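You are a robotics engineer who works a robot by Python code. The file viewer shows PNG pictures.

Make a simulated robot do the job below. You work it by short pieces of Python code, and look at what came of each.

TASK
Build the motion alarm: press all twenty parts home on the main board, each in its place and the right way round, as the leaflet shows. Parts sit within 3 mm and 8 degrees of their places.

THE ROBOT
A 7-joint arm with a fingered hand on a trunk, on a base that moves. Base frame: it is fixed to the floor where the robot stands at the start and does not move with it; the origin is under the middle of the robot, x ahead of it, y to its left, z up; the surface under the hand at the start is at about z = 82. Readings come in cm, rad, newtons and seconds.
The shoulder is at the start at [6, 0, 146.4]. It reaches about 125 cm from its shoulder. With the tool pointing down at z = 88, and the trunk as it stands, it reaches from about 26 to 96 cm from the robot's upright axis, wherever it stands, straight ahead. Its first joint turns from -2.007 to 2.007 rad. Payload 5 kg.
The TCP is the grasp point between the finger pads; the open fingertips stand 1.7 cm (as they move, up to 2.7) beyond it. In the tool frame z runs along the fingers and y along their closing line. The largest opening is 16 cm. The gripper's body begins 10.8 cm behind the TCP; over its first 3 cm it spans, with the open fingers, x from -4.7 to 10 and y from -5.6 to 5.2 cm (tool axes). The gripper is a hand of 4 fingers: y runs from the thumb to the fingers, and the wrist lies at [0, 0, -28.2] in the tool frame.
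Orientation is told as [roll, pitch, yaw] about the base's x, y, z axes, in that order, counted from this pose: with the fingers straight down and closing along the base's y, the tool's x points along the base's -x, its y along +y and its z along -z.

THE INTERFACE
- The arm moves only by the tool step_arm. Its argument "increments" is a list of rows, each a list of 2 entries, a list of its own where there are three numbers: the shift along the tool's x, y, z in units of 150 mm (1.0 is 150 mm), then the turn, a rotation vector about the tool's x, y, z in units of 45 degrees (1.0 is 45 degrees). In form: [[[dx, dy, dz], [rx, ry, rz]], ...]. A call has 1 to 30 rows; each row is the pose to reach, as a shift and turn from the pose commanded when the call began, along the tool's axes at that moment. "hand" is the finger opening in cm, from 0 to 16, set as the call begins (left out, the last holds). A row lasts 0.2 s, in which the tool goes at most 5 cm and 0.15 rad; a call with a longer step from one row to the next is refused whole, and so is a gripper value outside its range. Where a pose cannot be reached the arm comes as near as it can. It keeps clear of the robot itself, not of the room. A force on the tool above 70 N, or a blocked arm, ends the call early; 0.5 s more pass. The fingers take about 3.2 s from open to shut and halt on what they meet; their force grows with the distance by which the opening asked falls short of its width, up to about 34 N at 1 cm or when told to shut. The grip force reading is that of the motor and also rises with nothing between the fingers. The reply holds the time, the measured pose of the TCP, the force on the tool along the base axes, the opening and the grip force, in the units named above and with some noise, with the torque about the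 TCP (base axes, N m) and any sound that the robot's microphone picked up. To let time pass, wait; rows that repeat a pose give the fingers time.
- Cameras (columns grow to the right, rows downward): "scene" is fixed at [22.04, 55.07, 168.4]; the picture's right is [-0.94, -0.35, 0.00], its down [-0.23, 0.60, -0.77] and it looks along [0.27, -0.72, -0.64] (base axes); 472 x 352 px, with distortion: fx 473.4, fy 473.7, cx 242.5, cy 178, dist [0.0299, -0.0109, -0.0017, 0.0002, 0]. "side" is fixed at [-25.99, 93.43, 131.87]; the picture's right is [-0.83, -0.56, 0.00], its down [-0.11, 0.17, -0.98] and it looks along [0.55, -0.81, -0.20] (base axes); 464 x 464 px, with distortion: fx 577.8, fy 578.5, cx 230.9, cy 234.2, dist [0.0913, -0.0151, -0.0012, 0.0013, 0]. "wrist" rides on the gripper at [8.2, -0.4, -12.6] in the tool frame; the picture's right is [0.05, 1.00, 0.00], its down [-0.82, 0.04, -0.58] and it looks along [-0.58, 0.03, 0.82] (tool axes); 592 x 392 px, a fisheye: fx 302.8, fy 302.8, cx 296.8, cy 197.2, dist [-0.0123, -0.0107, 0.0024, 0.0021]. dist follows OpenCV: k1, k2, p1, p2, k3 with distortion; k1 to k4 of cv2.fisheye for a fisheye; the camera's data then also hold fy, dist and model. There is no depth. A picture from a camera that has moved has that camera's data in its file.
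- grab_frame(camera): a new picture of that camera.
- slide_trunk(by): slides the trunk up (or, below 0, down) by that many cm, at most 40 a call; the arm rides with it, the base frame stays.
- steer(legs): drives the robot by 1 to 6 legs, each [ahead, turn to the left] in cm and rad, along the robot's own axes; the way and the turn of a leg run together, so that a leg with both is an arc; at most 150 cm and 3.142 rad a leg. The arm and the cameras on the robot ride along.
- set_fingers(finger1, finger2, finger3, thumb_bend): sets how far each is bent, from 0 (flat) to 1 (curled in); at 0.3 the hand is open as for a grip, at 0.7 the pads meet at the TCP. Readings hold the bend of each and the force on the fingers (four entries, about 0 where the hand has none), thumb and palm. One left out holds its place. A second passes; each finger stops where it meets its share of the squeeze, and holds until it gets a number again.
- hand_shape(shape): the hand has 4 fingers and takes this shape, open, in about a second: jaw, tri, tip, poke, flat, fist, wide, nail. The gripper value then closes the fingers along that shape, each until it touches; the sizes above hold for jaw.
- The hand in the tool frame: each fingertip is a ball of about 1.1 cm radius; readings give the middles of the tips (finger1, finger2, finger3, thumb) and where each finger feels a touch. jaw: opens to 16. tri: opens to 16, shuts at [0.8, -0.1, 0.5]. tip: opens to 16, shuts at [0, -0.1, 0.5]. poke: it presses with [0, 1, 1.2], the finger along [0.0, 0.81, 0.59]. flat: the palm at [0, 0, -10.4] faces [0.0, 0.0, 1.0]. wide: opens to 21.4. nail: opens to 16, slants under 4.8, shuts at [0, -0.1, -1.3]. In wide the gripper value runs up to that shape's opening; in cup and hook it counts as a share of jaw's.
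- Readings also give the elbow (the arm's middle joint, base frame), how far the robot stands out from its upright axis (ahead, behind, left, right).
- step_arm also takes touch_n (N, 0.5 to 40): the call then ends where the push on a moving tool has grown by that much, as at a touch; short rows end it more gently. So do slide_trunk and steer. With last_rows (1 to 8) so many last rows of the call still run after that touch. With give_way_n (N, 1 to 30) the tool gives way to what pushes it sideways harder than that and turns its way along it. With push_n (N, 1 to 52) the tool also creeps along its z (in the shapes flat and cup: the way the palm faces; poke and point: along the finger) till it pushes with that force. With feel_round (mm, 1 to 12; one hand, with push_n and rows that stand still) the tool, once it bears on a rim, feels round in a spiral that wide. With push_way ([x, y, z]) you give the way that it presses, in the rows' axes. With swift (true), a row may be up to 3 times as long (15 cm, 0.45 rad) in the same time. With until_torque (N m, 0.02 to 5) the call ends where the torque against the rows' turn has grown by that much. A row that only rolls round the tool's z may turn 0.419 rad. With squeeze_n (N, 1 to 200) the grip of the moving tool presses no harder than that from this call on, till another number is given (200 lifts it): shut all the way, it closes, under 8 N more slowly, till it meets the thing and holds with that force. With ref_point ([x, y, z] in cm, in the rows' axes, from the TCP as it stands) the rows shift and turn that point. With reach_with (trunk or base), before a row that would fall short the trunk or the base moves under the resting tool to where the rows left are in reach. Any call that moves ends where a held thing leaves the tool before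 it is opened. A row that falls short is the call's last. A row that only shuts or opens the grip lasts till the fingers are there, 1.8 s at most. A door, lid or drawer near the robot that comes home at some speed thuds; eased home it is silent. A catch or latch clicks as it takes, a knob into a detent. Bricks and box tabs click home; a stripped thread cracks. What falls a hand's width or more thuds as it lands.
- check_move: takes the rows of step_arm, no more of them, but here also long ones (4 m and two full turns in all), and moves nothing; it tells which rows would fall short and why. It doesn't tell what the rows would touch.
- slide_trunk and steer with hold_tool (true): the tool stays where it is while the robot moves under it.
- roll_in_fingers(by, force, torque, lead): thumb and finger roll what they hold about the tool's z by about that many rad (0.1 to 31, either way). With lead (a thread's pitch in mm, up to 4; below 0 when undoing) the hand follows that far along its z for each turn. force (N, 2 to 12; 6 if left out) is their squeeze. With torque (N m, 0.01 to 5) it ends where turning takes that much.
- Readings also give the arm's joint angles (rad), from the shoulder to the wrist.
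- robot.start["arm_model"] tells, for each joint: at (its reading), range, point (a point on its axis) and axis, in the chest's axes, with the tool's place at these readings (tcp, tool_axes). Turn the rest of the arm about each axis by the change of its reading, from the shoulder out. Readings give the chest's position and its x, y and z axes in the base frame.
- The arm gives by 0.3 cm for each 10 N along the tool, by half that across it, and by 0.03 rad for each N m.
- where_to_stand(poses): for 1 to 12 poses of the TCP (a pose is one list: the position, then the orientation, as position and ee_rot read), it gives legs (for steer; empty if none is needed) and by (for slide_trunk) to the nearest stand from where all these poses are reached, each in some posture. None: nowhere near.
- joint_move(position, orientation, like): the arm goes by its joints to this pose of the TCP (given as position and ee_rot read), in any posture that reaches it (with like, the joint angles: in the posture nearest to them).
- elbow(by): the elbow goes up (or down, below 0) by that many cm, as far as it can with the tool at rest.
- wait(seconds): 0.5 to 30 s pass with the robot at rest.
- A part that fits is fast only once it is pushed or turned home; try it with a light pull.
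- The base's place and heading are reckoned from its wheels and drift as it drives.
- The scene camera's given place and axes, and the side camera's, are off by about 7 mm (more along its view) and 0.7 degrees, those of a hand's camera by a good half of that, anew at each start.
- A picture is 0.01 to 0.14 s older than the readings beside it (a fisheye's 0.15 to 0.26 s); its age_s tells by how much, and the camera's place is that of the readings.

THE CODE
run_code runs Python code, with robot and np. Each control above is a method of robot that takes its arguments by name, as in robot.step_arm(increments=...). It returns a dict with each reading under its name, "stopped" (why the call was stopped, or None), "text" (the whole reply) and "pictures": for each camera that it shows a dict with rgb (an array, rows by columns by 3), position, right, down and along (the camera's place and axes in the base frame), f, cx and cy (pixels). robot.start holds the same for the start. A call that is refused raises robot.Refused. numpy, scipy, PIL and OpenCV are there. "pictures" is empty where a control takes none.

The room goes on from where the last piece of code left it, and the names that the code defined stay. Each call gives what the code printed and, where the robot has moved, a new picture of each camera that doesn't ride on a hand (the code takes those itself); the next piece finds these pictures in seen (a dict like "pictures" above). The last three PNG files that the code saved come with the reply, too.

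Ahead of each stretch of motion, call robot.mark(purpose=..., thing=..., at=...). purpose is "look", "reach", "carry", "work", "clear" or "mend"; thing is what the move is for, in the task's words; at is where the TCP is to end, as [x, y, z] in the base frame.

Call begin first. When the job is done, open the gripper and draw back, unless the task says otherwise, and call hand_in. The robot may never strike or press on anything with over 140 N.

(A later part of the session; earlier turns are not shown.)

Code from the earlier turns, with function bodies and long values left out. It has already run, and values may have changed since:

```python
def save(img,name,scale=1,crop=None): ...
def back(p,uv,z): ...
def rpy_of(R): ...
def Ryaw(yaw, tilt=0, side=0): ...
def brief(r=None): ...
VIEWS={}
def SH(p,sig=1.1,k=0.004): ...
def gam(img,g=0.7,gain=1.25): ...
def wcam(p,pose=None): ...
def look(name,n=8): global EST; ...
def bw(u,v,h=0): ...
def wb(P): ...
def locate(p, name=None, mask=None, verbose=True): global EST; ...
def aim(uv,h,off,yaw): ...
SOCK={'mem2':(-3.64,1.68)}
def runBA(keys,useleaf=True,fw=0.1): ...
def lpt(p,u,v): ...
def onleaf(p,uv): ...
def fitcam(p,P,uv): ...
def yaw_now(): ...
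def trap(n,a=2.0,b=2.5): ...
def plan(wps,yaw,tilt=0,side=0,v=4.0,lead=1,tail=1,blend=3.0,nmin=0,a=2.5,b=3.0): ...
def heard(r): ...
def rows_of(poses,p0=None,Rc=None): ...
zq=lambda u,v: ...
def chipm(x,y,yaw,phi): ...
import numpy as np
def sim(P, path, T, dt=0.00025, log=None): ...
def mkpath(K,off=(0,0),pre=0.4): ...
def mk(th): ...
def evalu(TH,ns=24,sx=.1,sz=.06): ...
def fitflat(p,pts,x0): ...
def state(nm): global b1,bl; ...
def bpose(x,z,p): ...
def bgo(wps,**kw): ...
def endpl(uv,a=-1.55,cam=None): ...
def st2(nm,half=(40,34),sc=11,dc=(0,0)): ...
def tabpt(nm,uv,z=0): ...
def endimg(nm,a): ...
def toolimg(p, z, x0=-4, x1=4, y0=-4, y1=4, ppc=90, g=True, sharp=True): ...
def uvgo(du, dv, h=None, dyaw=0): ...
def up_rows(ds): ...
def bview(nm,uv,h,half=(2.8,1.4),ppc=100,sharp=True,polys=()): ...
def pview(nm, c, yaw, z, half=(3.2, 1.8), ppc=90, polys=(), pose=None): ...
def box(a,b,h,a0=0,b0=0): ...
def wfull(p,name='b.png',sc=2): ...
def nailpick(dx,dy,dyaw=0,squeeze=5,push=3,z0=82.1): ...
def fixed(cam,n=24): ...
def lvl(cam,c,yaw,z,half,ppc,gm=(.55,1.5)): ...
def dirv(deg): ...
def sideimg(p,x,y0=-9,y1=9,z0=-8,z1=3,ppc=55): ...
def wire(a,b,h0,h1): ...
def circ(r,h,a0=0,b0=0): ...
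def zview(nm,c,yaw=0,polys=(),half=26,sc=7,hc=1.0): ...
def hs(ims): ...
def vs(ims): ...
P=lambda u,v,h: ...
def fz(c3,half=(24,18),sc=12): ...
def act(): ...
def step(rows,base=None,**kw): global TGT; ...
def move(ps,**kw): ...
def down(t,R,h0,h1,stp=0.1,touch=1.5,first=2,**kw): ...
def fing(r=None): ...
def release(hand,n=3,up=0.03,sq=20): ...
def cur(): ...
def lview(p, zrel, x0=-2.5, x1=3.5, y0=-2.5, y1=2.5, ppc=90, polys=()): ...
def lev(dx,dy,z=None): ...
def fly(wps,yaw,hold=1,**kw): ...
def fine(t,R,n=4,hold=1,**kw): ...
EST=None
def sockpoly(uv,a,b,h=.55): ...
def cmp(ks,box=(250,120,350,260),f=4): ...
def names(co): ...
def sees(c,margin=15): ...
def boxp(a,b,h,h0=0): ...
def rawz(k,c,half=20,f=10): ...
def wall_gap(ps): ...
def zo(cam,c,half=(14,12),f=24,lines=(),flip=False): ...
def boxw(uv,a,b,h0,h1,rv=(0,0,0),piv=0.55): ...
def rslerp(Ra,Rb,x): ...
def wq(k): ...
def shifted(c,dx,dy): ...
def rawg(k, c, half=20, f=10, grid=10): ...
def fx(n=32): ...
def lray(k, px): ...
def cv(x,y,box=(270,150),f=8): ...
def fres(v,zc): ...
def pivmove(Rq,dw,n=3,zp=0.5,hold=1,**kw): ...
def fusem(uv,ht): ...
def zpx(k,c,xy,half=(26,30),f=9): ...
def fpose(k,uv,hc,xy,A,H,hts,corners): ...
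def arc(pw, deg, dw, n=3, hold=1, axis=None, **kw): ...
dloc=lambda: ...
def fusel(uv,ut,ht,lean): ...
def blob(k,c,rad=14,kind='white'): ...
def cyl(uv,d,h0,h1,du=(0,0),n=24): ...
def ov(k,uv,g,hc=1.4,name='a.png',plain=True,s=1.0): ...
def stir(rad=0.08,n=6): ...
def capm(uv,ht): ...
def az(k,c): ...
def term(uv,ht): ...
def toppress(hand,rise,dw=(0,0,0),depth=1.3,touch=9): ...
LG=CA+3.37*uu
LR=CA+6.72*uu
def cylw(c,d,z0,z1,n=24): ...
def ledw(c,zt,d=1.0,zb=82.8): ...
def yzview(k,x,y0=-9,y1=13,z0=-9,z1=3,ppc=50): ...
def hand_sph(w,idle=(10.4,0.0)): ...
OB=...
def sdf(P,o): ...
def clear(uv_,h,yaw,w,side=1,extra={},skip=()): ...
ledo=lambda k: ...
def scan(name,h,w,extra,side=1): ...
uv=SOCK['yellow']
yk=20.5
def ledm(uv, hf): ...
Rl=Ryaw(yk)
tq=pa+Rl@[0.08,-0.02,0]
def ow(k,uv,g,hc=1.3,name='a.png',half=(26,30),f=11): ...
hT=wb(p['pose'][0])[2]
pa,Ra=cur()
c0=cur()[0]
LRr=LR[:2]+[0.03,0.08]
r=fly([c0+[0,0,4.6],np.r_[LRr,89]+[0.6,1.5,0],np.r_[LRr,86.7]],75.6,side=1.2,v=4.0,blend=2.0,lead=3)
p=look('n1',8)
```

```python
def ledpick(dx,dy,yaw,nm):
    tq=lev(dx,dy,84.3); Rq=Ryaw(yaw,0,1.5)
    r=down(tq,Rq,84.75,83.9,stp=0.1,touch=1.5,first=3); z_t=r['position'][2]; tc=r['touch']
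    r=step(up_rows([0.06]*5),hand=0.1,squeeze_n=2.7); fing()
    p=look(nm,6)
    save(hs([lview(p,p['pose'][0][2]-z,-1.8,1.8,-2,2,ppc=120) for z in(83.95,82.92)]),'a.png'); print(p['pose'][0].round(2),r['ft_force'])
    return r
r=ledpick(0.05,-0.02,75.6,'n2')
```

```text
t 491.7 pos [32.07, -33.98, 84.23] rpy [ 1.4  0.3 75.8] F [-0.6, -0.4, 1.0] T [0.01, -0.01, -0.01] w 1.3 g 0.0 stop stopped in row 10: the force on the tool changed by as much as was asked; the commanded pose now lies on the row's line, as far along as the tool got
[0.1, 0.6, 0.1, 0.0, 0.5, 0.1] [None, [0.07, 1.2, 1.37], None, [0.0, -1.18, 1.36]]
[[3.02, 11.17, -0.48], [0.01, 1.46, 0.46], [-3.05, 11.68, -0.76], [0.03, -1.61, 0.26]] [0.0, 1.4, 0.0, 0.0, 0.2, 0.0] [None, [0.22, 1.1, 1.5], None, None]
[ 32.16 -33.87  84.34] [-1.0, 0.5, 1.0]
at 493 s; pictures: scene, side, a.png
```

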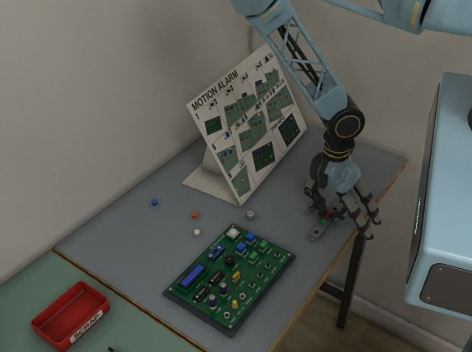

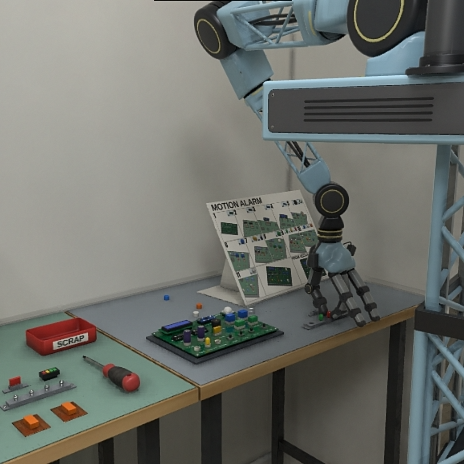

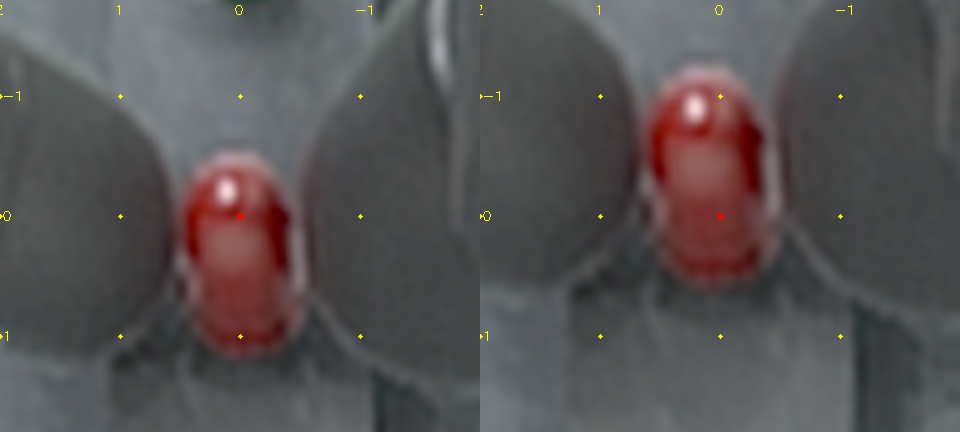

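```python
r=step(up_rows([0.1]*4)); fing()
p=look('n3',6)
save(hs([lview(p,p['pose'][0][2]-z,-1.8,1.8,-2,2,ppc=120) for z in(83.95,82.92)]),'a.png'); print(p['pose'][0].round(2),r['ft_force'],r['gripper_width'],r['grasp_force'])
```

```text
[[3.02, 11.17, -0.48], [0.01, 1.46, 0.46], [-2.92, 11.42, -0.58], [0.03, -1.61, 0.26]] [0.0, 0.7, 0.0, 0.1, 0.1, 0.0] [None, [0.33, 0.98, 1.36], None, None]
[ 32.22 -33.81  84.44] [-0.4, -0.5, 0.1] 1.28 3.1
at 494 s; pictures: scene, side, a.png
```

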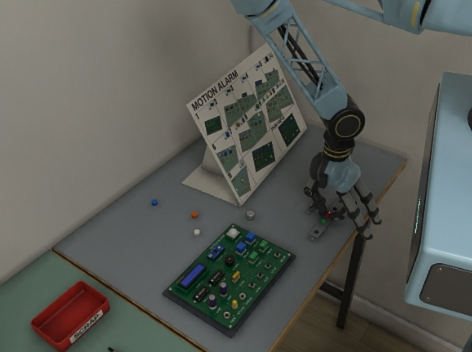

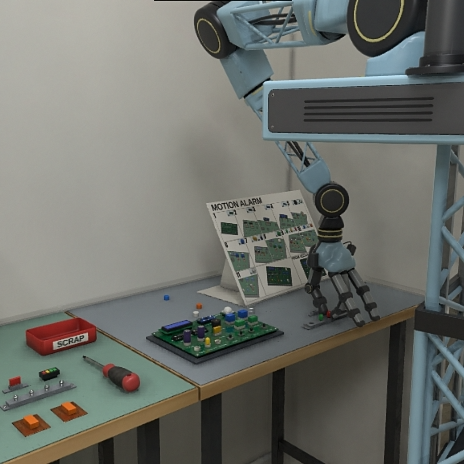

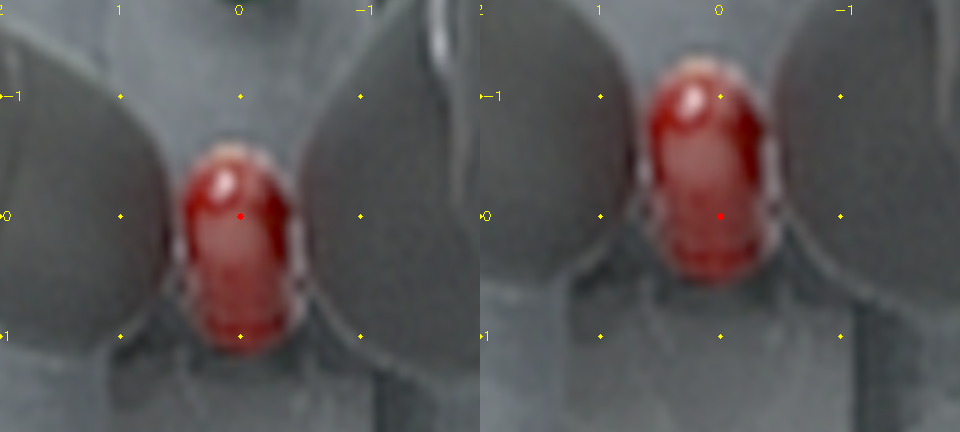

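```python
r=step(up_rows([0.03]*5),hand=0.0,squeeze_n=3.0); fing()
p=look('n4',6)
save(hs([lview(p,p['pose'][0][2]-z,-1.8,1.8,-2,2,ppc=120) for z in(83.92,82.88)]),'a.png'); print(p['pose'][0].round(2),r['ft_force'],r['gripper_width'],r['grasp_force'])
```

```text
[[2.96, 11.06, -0.44], [0.01, 1.46, 0.46], [-3.0, 11.11, -0.47], [0.03, -1.61, 0.26]] [0.1, 0.7, 0.1, 0.0, 0.2, 0.1] [None, [0.34, 1.0, 1.4], None, None]
[ 32.21 -33.81  84.44] [-1.2, 0.5, -0.1] 1.28 3.2
at 495 s; pictures: scene, side, a.png
```

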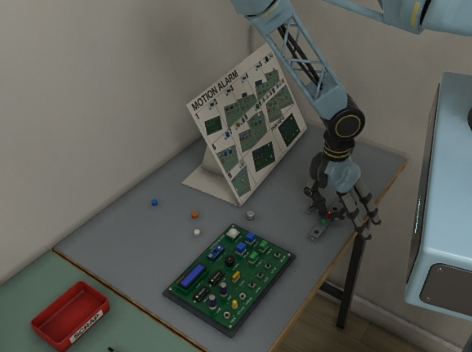

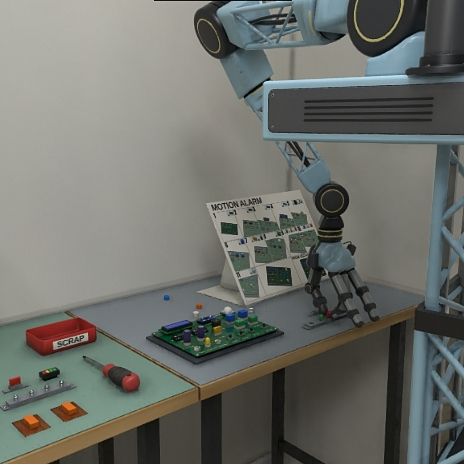

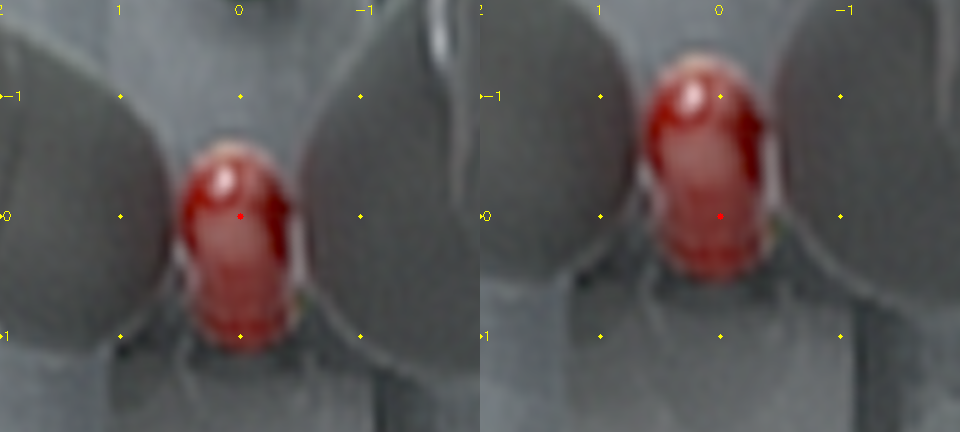

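```python
pa,Ra=cur(); Rq=Ryaw(75.7,0,2.6)
r=move([(pa+[0,0,0.04],Rq)]*3,hand=1.7,squeeze_n=20); fing()
r=step([[[0,0,0],[0,0,0]]]*5,hand=0.1,squeeze_n=2.7); fing()
p=look('n5',6)
save(hs([lview(p,p['pose'][0][2]-z,-1.8,1.8,-2,2,ppc=120) for z in(83.92,82.88)]),'a.png'); print(p['pose'][0].round(2),r['ft_force'],r['gripper_width'],r['grasp_force'])
```

```text
t 496.4 pos [32.2, -34.05, 84.42] rpy [ 2.8  0.2 75.7] F [0.5, -0.2, 0.8] T [0.01, 0.01, -0.03] w 1.69 g 0.0 stop None
[[3.01, 12.27, -1.33], [-0.06, 1.79, 0.59], [-3.05, 12.45, -1.58], [-0.01, -2.12, 0.34]] [0.0, 0.1, 0.0, 0.0, 0.0, 0.0] None
[[2.99, 11.23, -0.52], [0.07, 1.37, 0.66], [-2.99, 11.35, -0.54], [-0.03, -1.55, 0.36]] [0.1, 3.5, 0.0, 0.1, 3.0, 0.0] [None, [0.19, 0.61, 0.87], None, [0.1, -0.47, 0.59]]
[ 32.13 -33.92  84.48] [0.2, 0.0, 1.4] 0.56 2.6
at 498 s; pictures: scene, side, a.png
```

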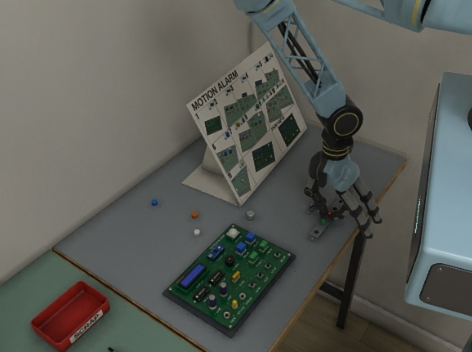

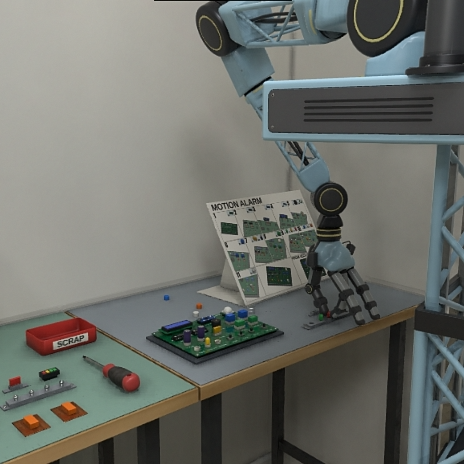

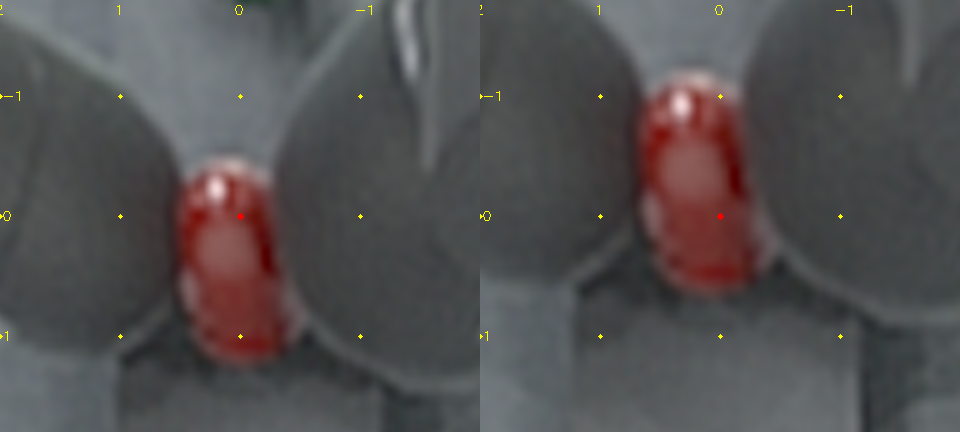

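```python
uv=SOCK['red']; OB['yellow']=ledo('yellow')
print([(y,clear(uv,2.0,y,1.3,2.7,{},('sred',))) for y in range(28,38,2)])
yk=32; tm,_=aim(uv,3.1,(0.1,0.06),yk); KOFF=np.array([-0.16,0.09,-0.08])
robot.mark(purpose="carry", thing="red LED", at=[float(tm[0]),float(tm[1]),85.9])
r=move([(cur()[0]+[0,0,d],cur()[1]) for d in (0.15,0.4,0.8)]); fing()
assert min(r['finger forces'][1],r['finger forces'][4])>1.5 and r['gripper_width']>0.3
c0=cur()[0]
r=fly([c0+[0,0,4.0],tm+KOFF+[0,0,2.6],tm+KOFF],yk,side=2.7,v=3.4,blend=1.8,a=2.5,b=4,lead=2,tail=4); fing()
p=look('n6',8); locate(p); hT=wb(p['pose'][0])[2]
ow('n6',uv,[ledm(uv,hT-1.6),cyl(uv,1.4,0,.55)],hc=1.6)
save(cmp(['n5','n6'],box=(270,135,330,215),f=8),'b.png')
```

```text
[(28, (np.float64(0.16), 'yellow')), (30, (np.float64(0.23), 'yellow')), (32, (np.float64(0.3), 'yellow')), (34, (np.float64(0.28), 'cap1')), (36, (np.float64(0.18), 'cap1'))]
t 499.3 pos [32.23, -33.96, 85.22] rpy [ 2.8  0.2 75.7] F [-0.5, -0.2, -0.1] T [-0.02, -0.02, 0.01] w 0.56 g 2.9 stop None
[[2.99, 11.23, -0.52], [0.01, 1.38, 0.65], [-3.07, 11.19, -0.53], [-0.03, -1.55, 0.36]] [0.0, 3.2, 0.1, 0.0, 3.2, 0.1] [None, [0.23, 0.43, 0.62], None, [0.14, -0.46, 0.63]]
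17 rows; gaps [39.5 24.4 15.7] | every row is in reach
t 503.1 pos [45.38, 2.71, 86.94] rpy [ 2.8 -0.3 31.7] F [0.1, 0.5, -0.3] T [-0.05, 0.0, -0.01] w 0.56 g 2.9 stop None
[[2.99, 11.23, -0.52], [0.08, 1.29, 0.63], [-3.07, 11.19, -0.53], [-0.03, -1.55, 0.36]] [0.0, 3.1, 0.0, 0.0, 3.1, 0.1] [None, [0.15, 0.55, 0.7], None, [0.07, -0.42, 0.61]]
located with 25 dots, err 0.09 shift [ 0.22 -0.24  0.05] [0.0003 0.0021 0.0011] tcp uvh [-9.8  -5.52  3.19] rpy [ 2.83 -0.14 31.73]
at 503 s; pictures: scene, side, a.png, b.png
```

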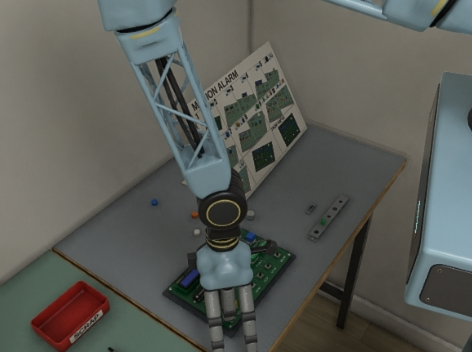

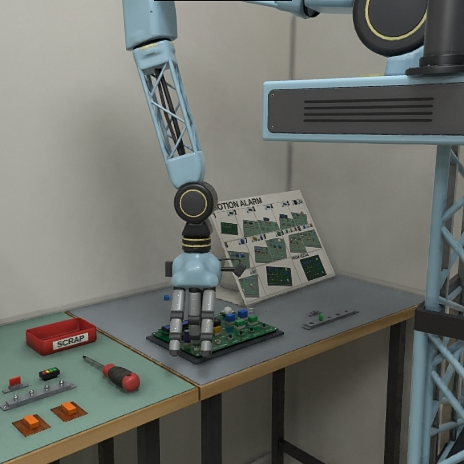

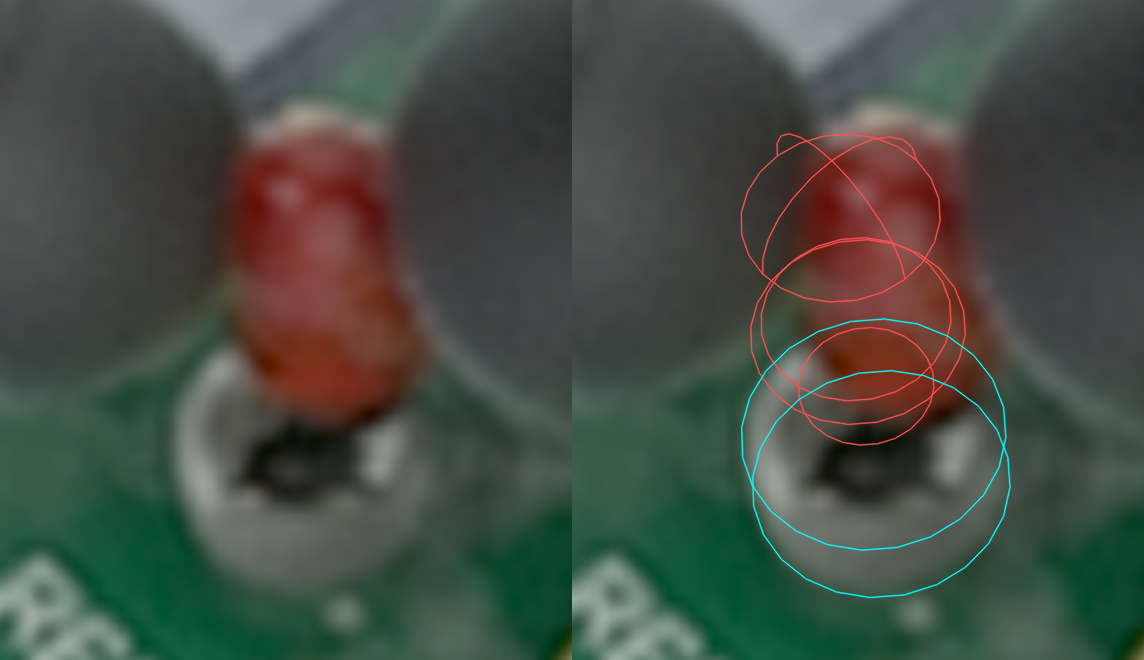

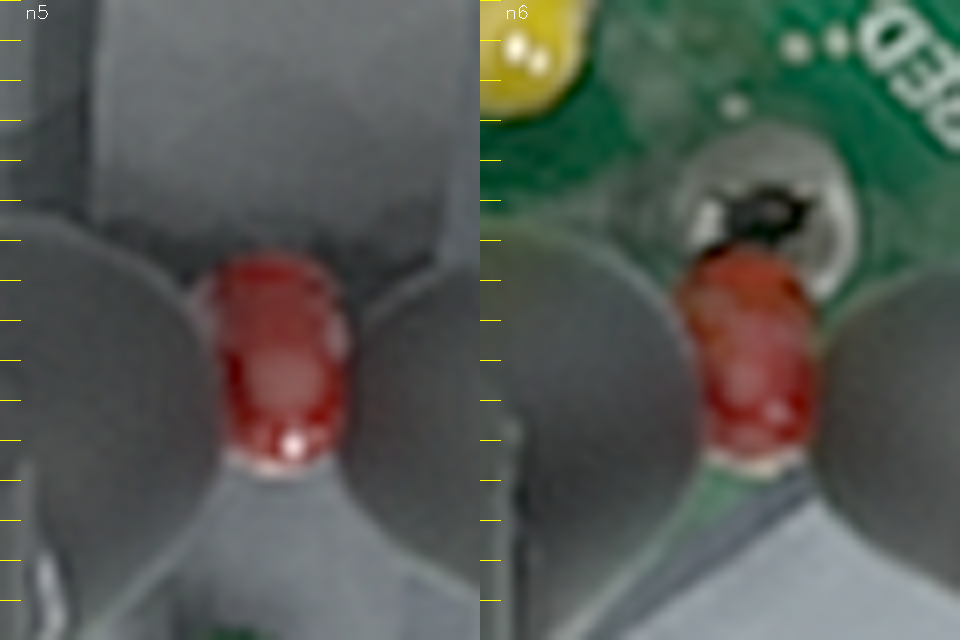

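```python
pa,Ra=cur(); Rl=Ryaw(yk); tq=pa+Rl@[-0.01,0.23,0]
robot.mark(purpose="work", thing="red LED", at=[float(x) for x in tq-[0,0,1.1]])
r=down(tq,Ra,pa[2]-0.25,pa[2]-1.35,stp=0.1,touch=2.0,first=2); fing()
p=look('n7',8); locate(p); hT=wb(p['pose'][0])[2]
ow('n7',uv,[ledm(uv,hT-1.6),cyl(uv,1.4,0,.55)])
```

```text
>>> heard: snap
t 506.1 pos [45.24, 2.89, 85.78] rpy [ 2.8 -0.3 31.7] F [-0.4, -0.4, 0.6] T [0.0, 0.05, 0.01] w 0.56 g 3.1 stop stopped in row 12: the force on the tool changed by as much as was asked; the commanded pose now lies on the row's line, as far along as the tool got
[0.0, 3.5, 0.0, 0.1, 3.7, 0.0] [None, [0.14, 0.51, 0.53], None, [0.18, -0.56, 0.6]]
[[2.99, 11.23, -0.52], [0.08, 1.29, 0.63], [-3.07, 11.19, -0.53], [-0.03, -1.55, 0.36]] [0.0, 3.5, 0.0, 0.1, 3.7, 0.0] [None, [0.14, 0.51, 0.53], None, [0.18, -0.56, 0.6]]
located with 23 dots, err 0.08 shift [ 0.2  -0.16 -0.05] [0.0009 0.0016 0.0008] tcp uvh [-10.    -5.68   2.02] rpy [ 2.86 -0.14 31.73]
at 506 s; pictures: scene, side, a.png
```

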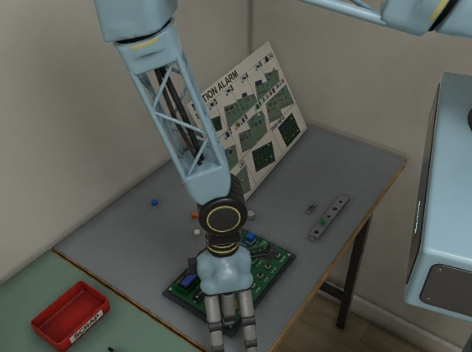

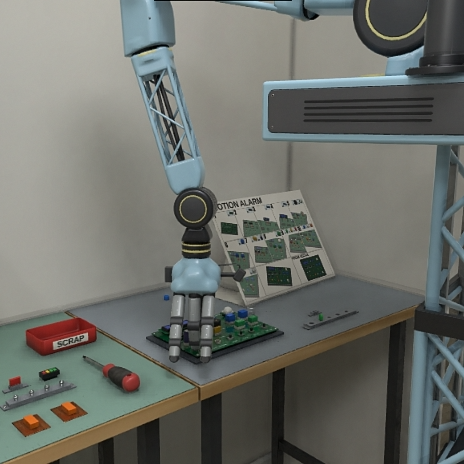

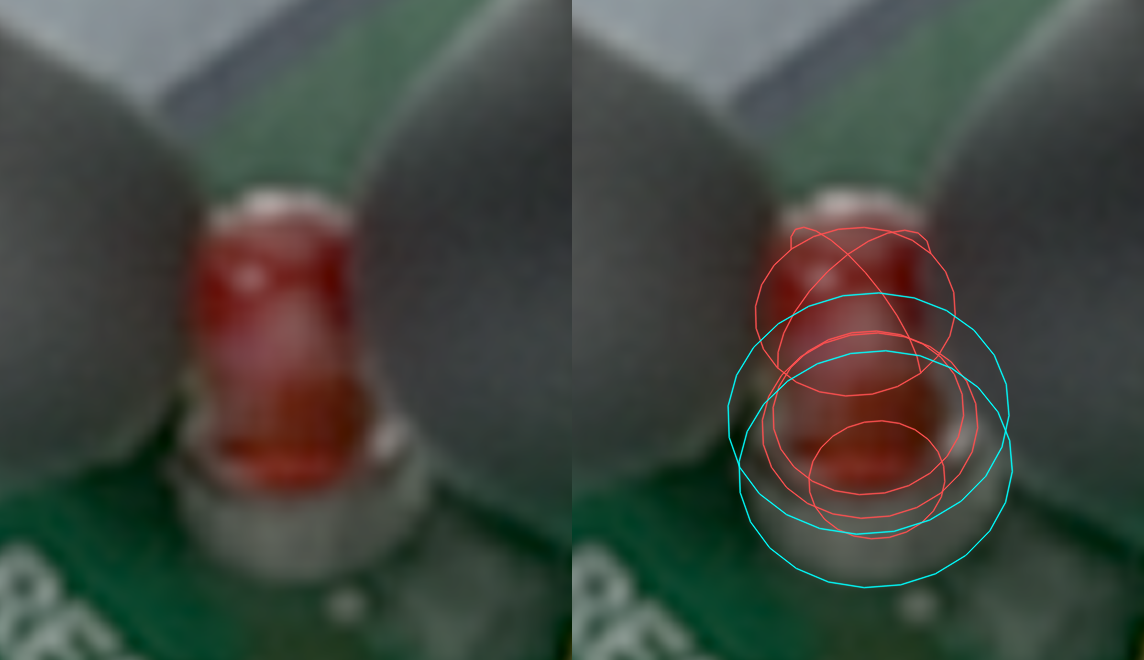

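```python
robot.mark(purpose="clear", thing="red LED", at=[45.2,2.9,89.0])
pa,Ra=cur()
r=move([(pa+[0,0,d],Ra) for d in (0.0,0.03,0.08)],hand=1.45,squeeze_n=20); fing()
if max(r['finger forces'])>0.8:
    raise Exception('still touching')
robot.mark(purpose="reach", thing="green LED", at=[33.0,-30.7,84.5])
c0=cur()[0]; LGr=LG[:2]+[0.0,0.08]
r=fly([c0+[0,0,4.8],np.r_[LGr,89]+[0.6,1.5,0],np.r_[LGr,86.7]],75.6,side=2.7,v=4.0,blend=1.8,lead=3); fing()
p=look('o1',8); wfull(p,'b.png')
save(hs([lview(p,p['pose'][0][2]-z,-1.8,1.8,-2,2,ppc=120) for z in(83.92,82.88)]),'a.png')
print(p['pose'][0].round(2),np.degrees(rpy_of(p['pose'][1])).round(1))
```

```text
t 508.0 pos [45.16, 2.88, 85.97] rpy [ 2.8 -0.3 31.7] F [-0.1, -0.5, 1.3] T [0.01, -0.05, -0.01] w 1.27 g 0.0 stop None
[[3.06, 12.44, -1.41], [-0.03, 1.79, 0.72], [-3.07, 12.31, -1.36], [0.02, -2.01, 0.55]] [0.0, 0.0, 0.0, 0.0, 0.1, 0.0] None
13 rows; gaps [39.5 27.7 15.8] | every row is in reach
t 511.2 pos [33.1, -30.59, 86.85] rpy [ 2.8 -0.1 75.7] F [-0.3, -0.5, 0.6] T [-0.01, 0.01, -0.01] w 1.28 g 0.1 stop None
[[3.06, 12.44, -1.41], [-0.03, 1.79, 0.72], [-3.06, 12.54, -1.5], [0.02, -2.01, 0.55]] [0.0, 0.0, 0.0, 0.1, 0.0, 0.0] None
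[ 33.07 -30.56  86.83] [ 2.8 -0.  75.7]
at 511 s; pictures: scene, side, b.png, a.png
```

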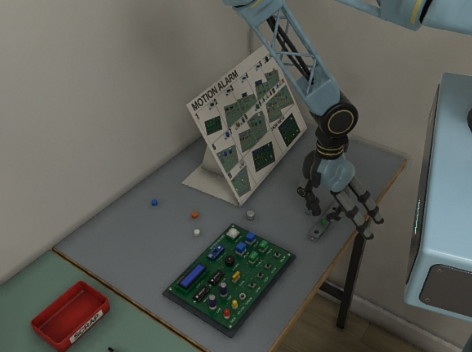

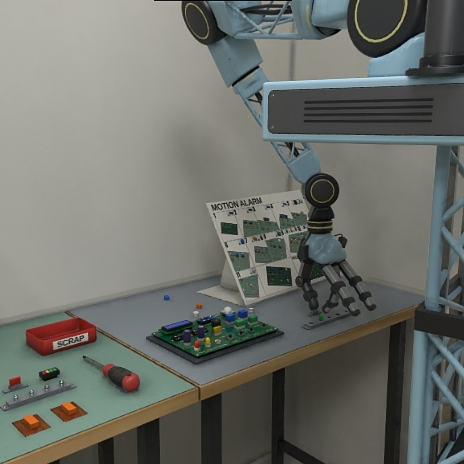

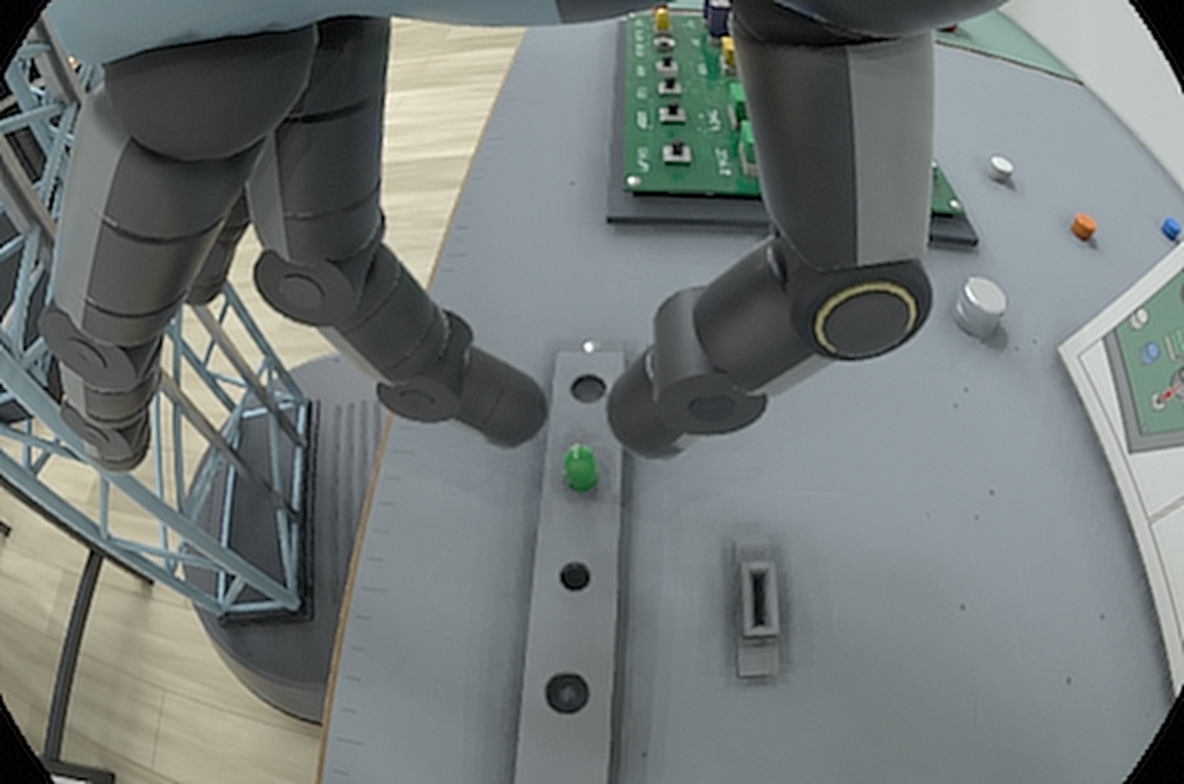

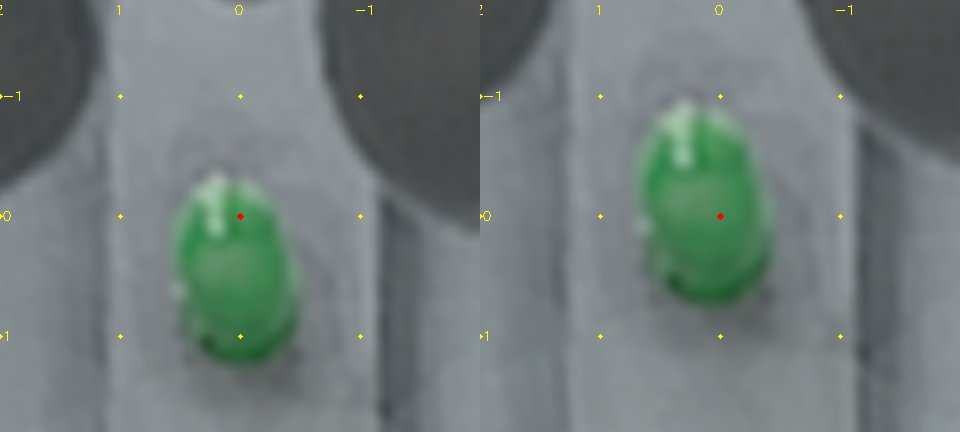

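```python
tq=lev(0.24,0.04,84.47); Rq=Ryaw(75.6,0,2.7)
r=fine(tq,Rq,n=4,hold=1,touch_n=2.5); 
dz=84.47-r['position'][2]
r=step(up_rows([float(np.clip(0.6*dz,-.12,.12))]*5),hand=0.1,squeeze_n=2.7); fing()
p=look('o2',6)
save(hs([lview(p,p['pose'][0][2]-z,-1.8,1.8,-2,2,ppc=120) for z in(83.92,82.88)]),'a.png'); print(p['pose'][0].round(2),r['ft_force'],r['gripper_width'],r['grasp_force'])
```

```text
t 512.6 pos [33.07, -30.96, 84.31] rpy [ 2.9 -0.1 75.7] F [0.2, -0.7, 0.1] T [-0.03, -0.02, 0.01] w 1.28 g 0.0 stop None
[[2.96, 11.28, -0.52], [-0.03, 1.37, 0.69], [-3.0, 11.43, -0.76], [0.0, -1.67, 0.35]] [0.0, 3.3, 0.0, 0.1, 2.9, 0.0] [None, [0.15, 0.59, 0.86], None, [0.12, -0.45, 0.62]]
[ 33.06 -30.82  84.5 ] [-0.2, -0.7, 0.0] 0.57 2.2
at 514 s; pictures: scene, side, a.png
```

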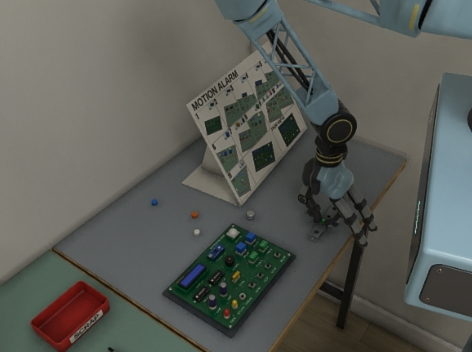

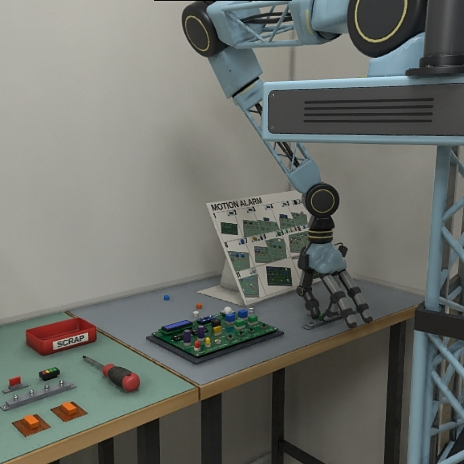

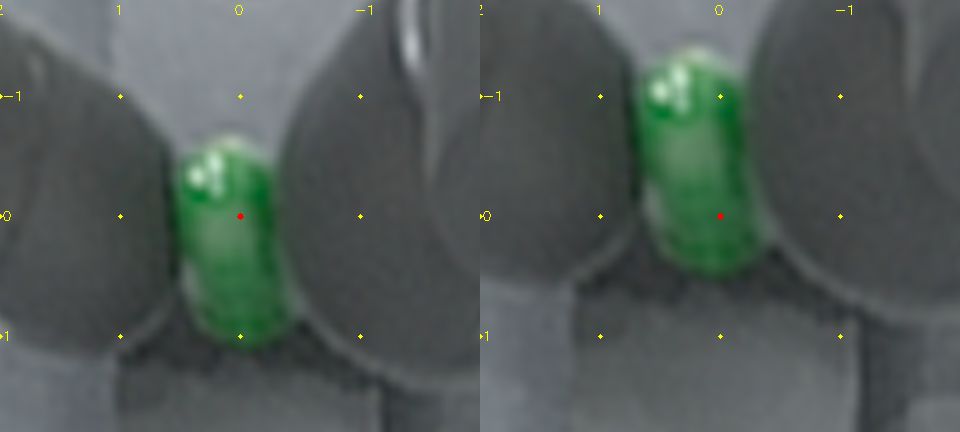

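```python
uv=SOCK['green']; OB['red']=ledo('red')
yk=48; print(clear(uv,2.0,yk,1.4,2.7,{},('sgreen',)))
tm,_=aim(uv,3.1,(-0.03,0.03),yk); KOFF=np.array([-0.2,0.1,-0.03])
robot.mark(purpose="carry", thing="green LED", at=[float(tm[0]),float(tm[1]),85.9])
r=move([(cur()[0]+[0,0,d],cur()[1]) for d in (0.15,0.4,0.8)]); fing()
assert min(r['finger forces'][1],r['finger forces'][4])>1.5 and r['gripper_width']>0.3
c0=cur()[0]
r=fly([c0+[0,0,3.8],tm+KOFF+[0,0,2.3],tm+KOFF],yk,side=2.7,v=3.4,blend=1.8,a=2.5,b=4,lead=2,tail=4); fing()
p=look('o3',8); locate(p); hT=wb(p['pose'][0])[2]
ow('o3',uv,[ledm(uv,hT-1.6),cyl(uv,1.4,0,.55)],hc=1.6)
save(cmp(['o2','o3'],box=(270,135,330,215),f=8),'b.png')
```

```text
(np.float64(0.43), 'fuse')
t 515.2 pos [32.94, -30.74, 85.27] rpy [ 2.8 -0.1 75.7] F [-0.8, 0.6, -0.3] T [-0.01, 0.0, -0.01] w 0.58 g 2.6 stop None
[[3.0, 11.17, -0.56], [-0.03, 1.37, 0.69], [-2.96, 11.22, -0.47], [0.0, -1.67, 0.35]] [0.0, 3.0, 0.0, 0.1, 3.0, 0.1] [None, [0.07, 0.53, 0.77], None, [0.04, -0.52, 0.53]]
14 rows; gaps [39.4 27.6 15.5] | every row is in reach
t 516.4 pos [33.45, -29.88, 88.45] rpy [ 2.4 -0.3 75.1] F [0.0, -0.7, -0.2] T [0.1, -0.01, -0.03] w 0.0 g 2.5 stop stopped in row 4: the held thing left the tool; the commanded pose is now the measured one
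[[3.07, 12.47, -1.39], [0.02, 0.91, 0.64], [-3.03, 12.43, -1.35], [0.03, -1.22, 0.41]] [0.1, 0.1, 0.1, 0.0, 0.0, 0.0] None
located with 1 dots, err 0.83 shift [-0.39  0.   -0.77] [-0.0013  0.0008  0.0035] tcp uvh [24.48 -9.69  3.95] rpy [ 2.54 -0.09 75.31]
at 517 s; pictures: scene, side, a.png, b.png
```

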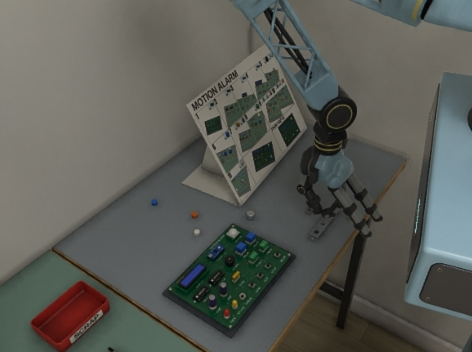

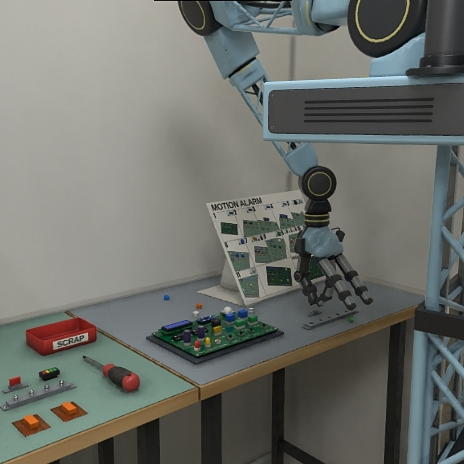

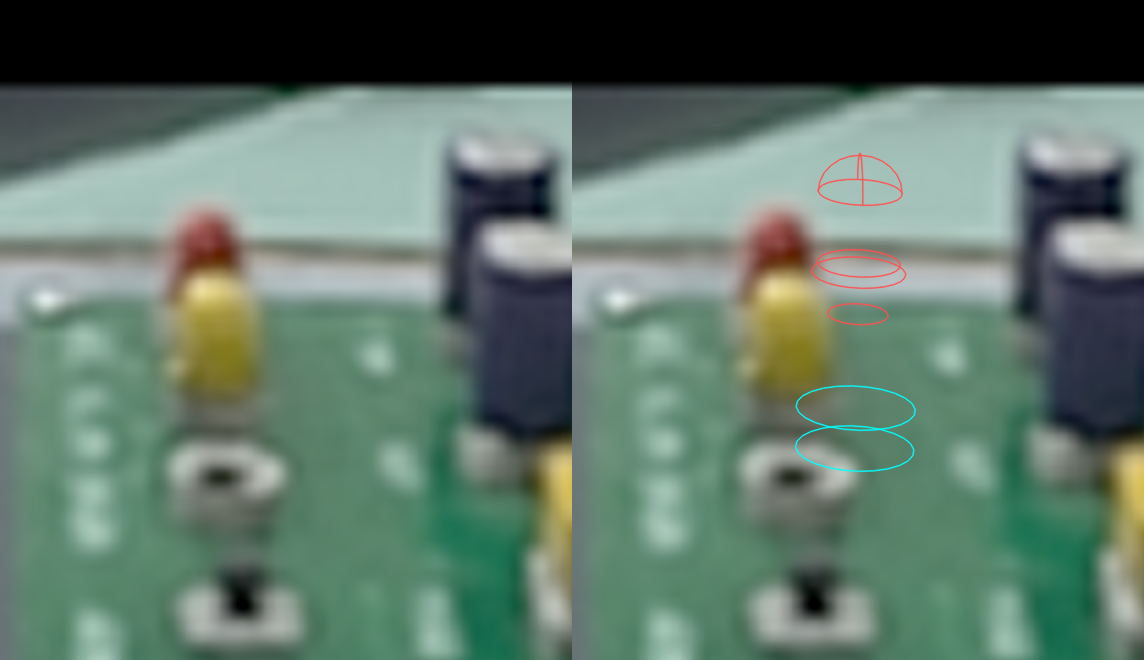

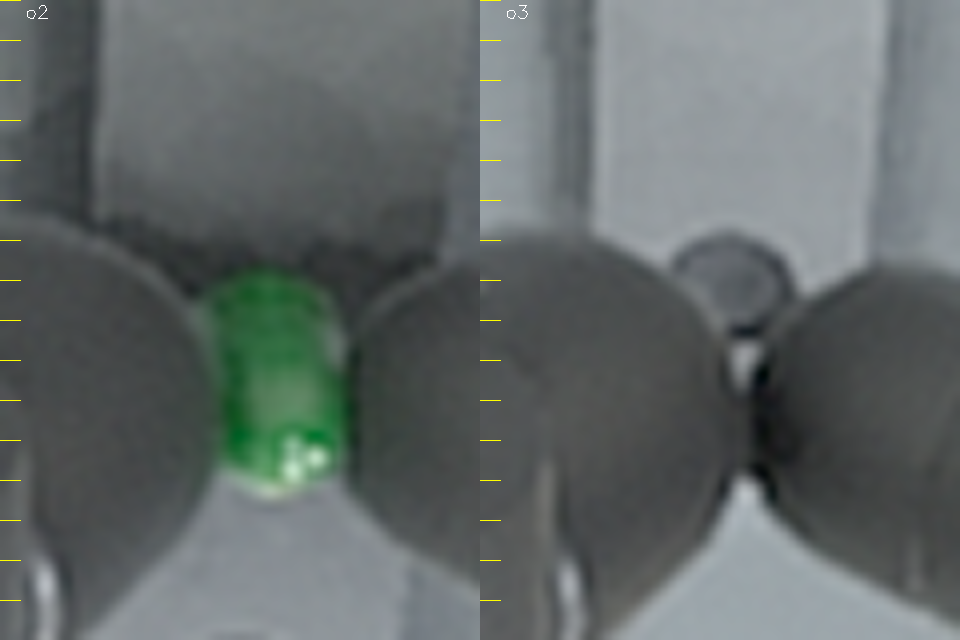

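```python
import inspect
p=look('gl0',8)
wfull(p,'a.png',2)
sc,sd=fx(32)
save(hs([gam(SH(sc,.8,.03)['rgb'].clip(0,255),.7,1.1)]),'b.png',2.5)
save(hs([gam(SH(sd,.8,.03)['rgb'].clip(0,255),.7,1.1)]),'c.png',2.2)
brief(); print(EST)
```

```text
t 516.4 pos [33.45, -29.88, 88.45] rpy [ 2.4 -0.3 75.1] F [0.0, -0.7, -0.2] T [0.1, -0.01, -0.03] w 0.0 g 2.5 stop stopped in row 4: the held thing left the tool; the commanded pose is now the measured one
(array([ 33.42602379, -29.65564445,  88.48081396]), array([[-0.25701075, -0.96551124, -0.04163552],
       [-0.96640362,  0.25663323,  0.01426316],
       [-0.00308619,  0.0439025 , -0.99903105]]))
at 517 s; pictures: a.png, b.png, c.png
```

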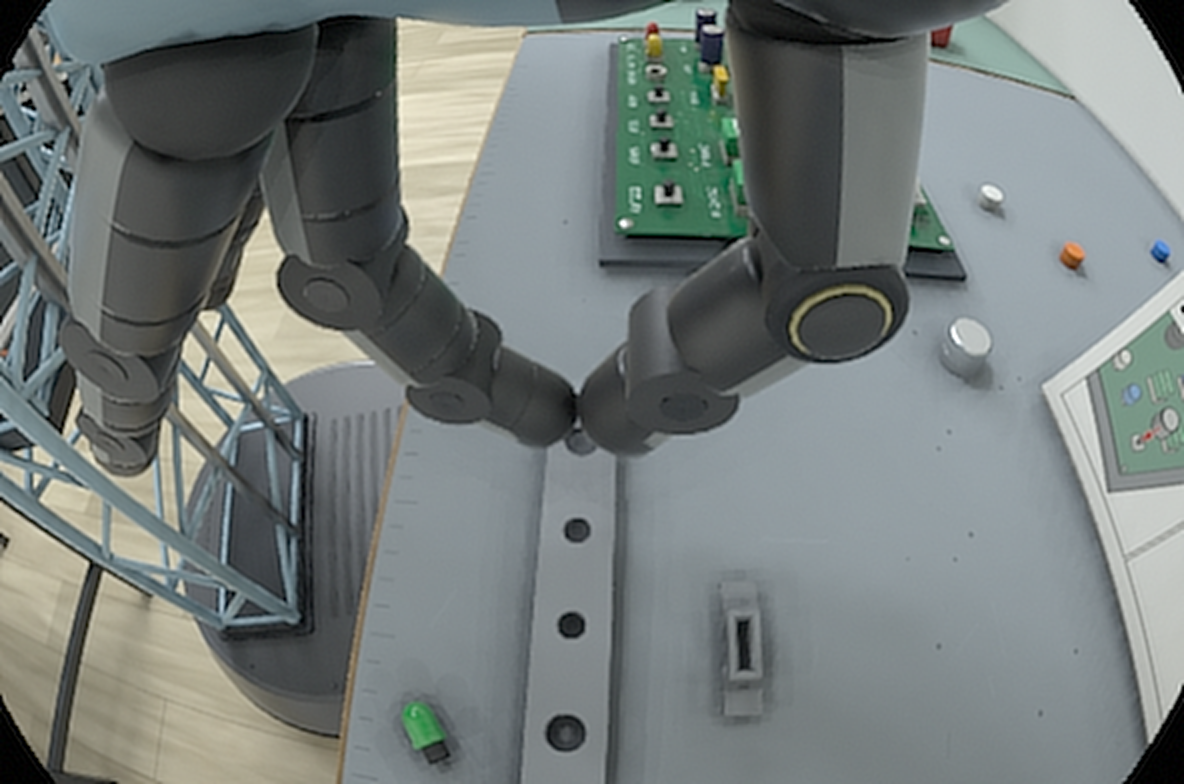

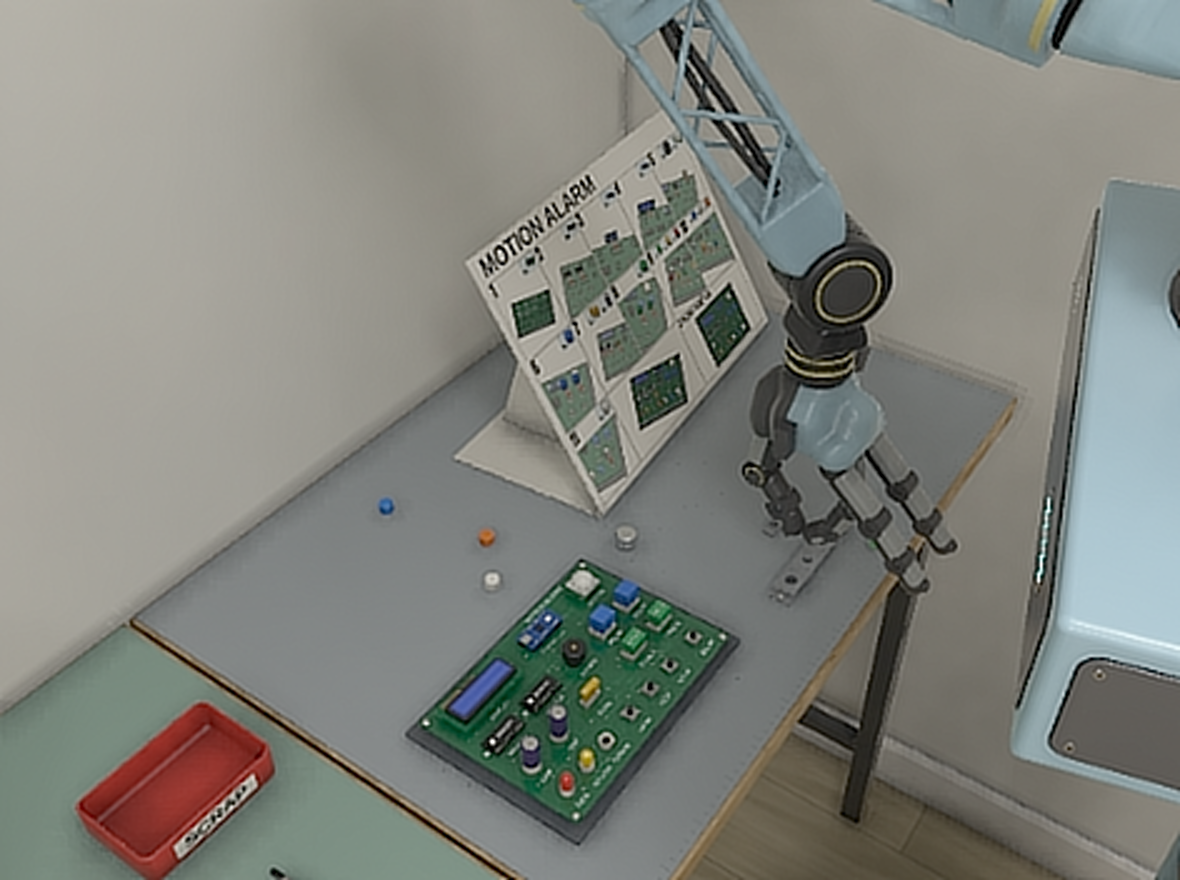

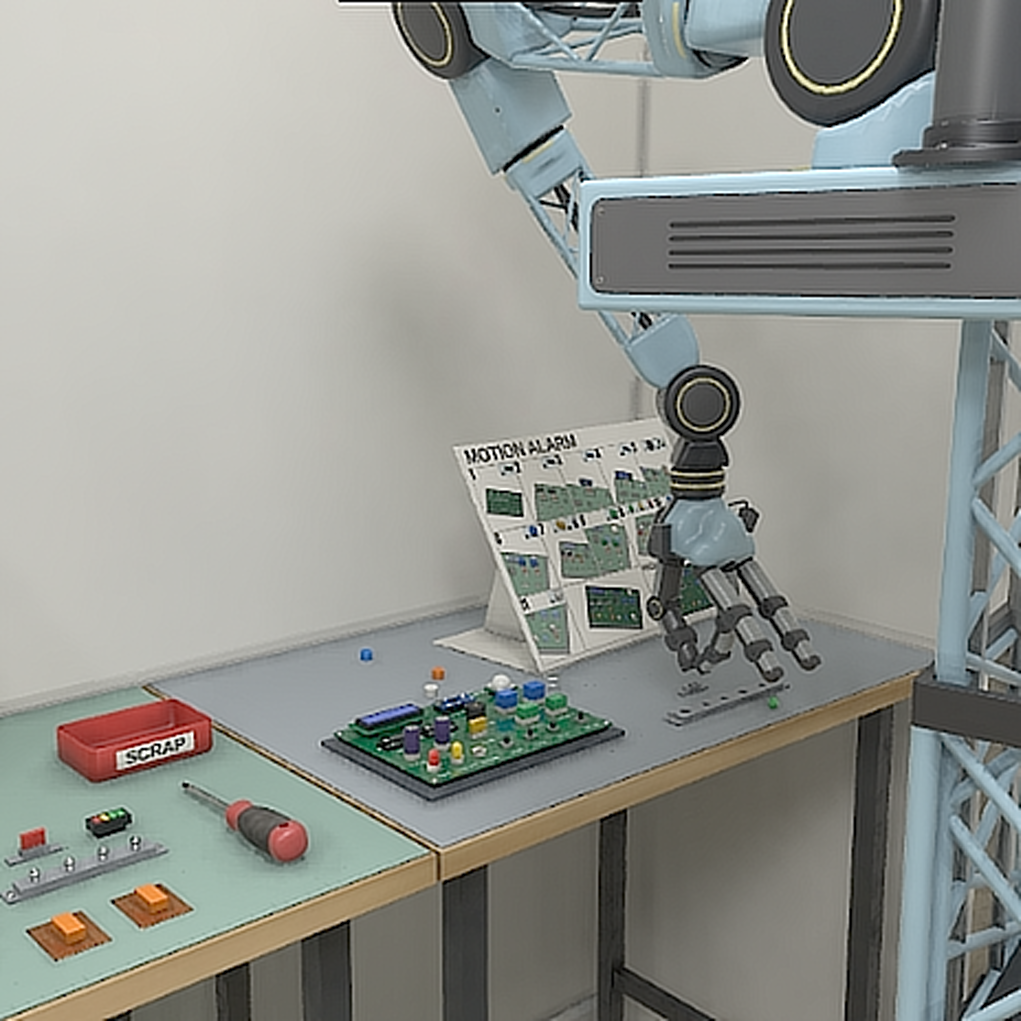

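```python
p=VIEWS['gl0']; cam=wcam(p)
def unf(x,y,sc=2): return np.array([591-((x+.5)/sc-.5),391-((y+.5)/sc-.5)])
for nm,xy,z in [('dome',(413,703),82.4),('plug',(440,762),82.4),('edge1',(340,780),81.9),('edge2',(400,430),81.9),('hLG',(577,530),82.88),('hLR',(571,625),82.88),('hCB',(565,733),82.88),('hCA',(580,440),82.88)]:
    print(nm,back(cam,np.array([unf(*xy)]),z).round(2))
c=back(cam,np.array([unf(426,732)]),82.4)[0]
print(c)
save(hs([pview('gl0',c,90,82.4,half=(3,3),ppc=130)]),'a.png')
save(hs([zo(sc,c,f=20),zo(sd,c,f=20)]),'b.png')
```

```text
dome [[ 26.66 -35.55  82.4 ]]
plug [[ 27.24 -37.55  82.4 ]]
edge1 [[ 23.58 -37.91  81.9 ]]
edge2 [[ 26.89 -24.98  81.9 ]]
hLG [[ 32.86 -30.9   82.88]]
hLR [[ 32.04 -33.97  82.88]]
hCB [[ 31.19 -37.24  82.88]]
hCA [[ 33.63 -27.59  82.88]]
[ 26.94934649 -36.53886404  82.4       ]
at 517 s; pictures: a.png, b.png
```

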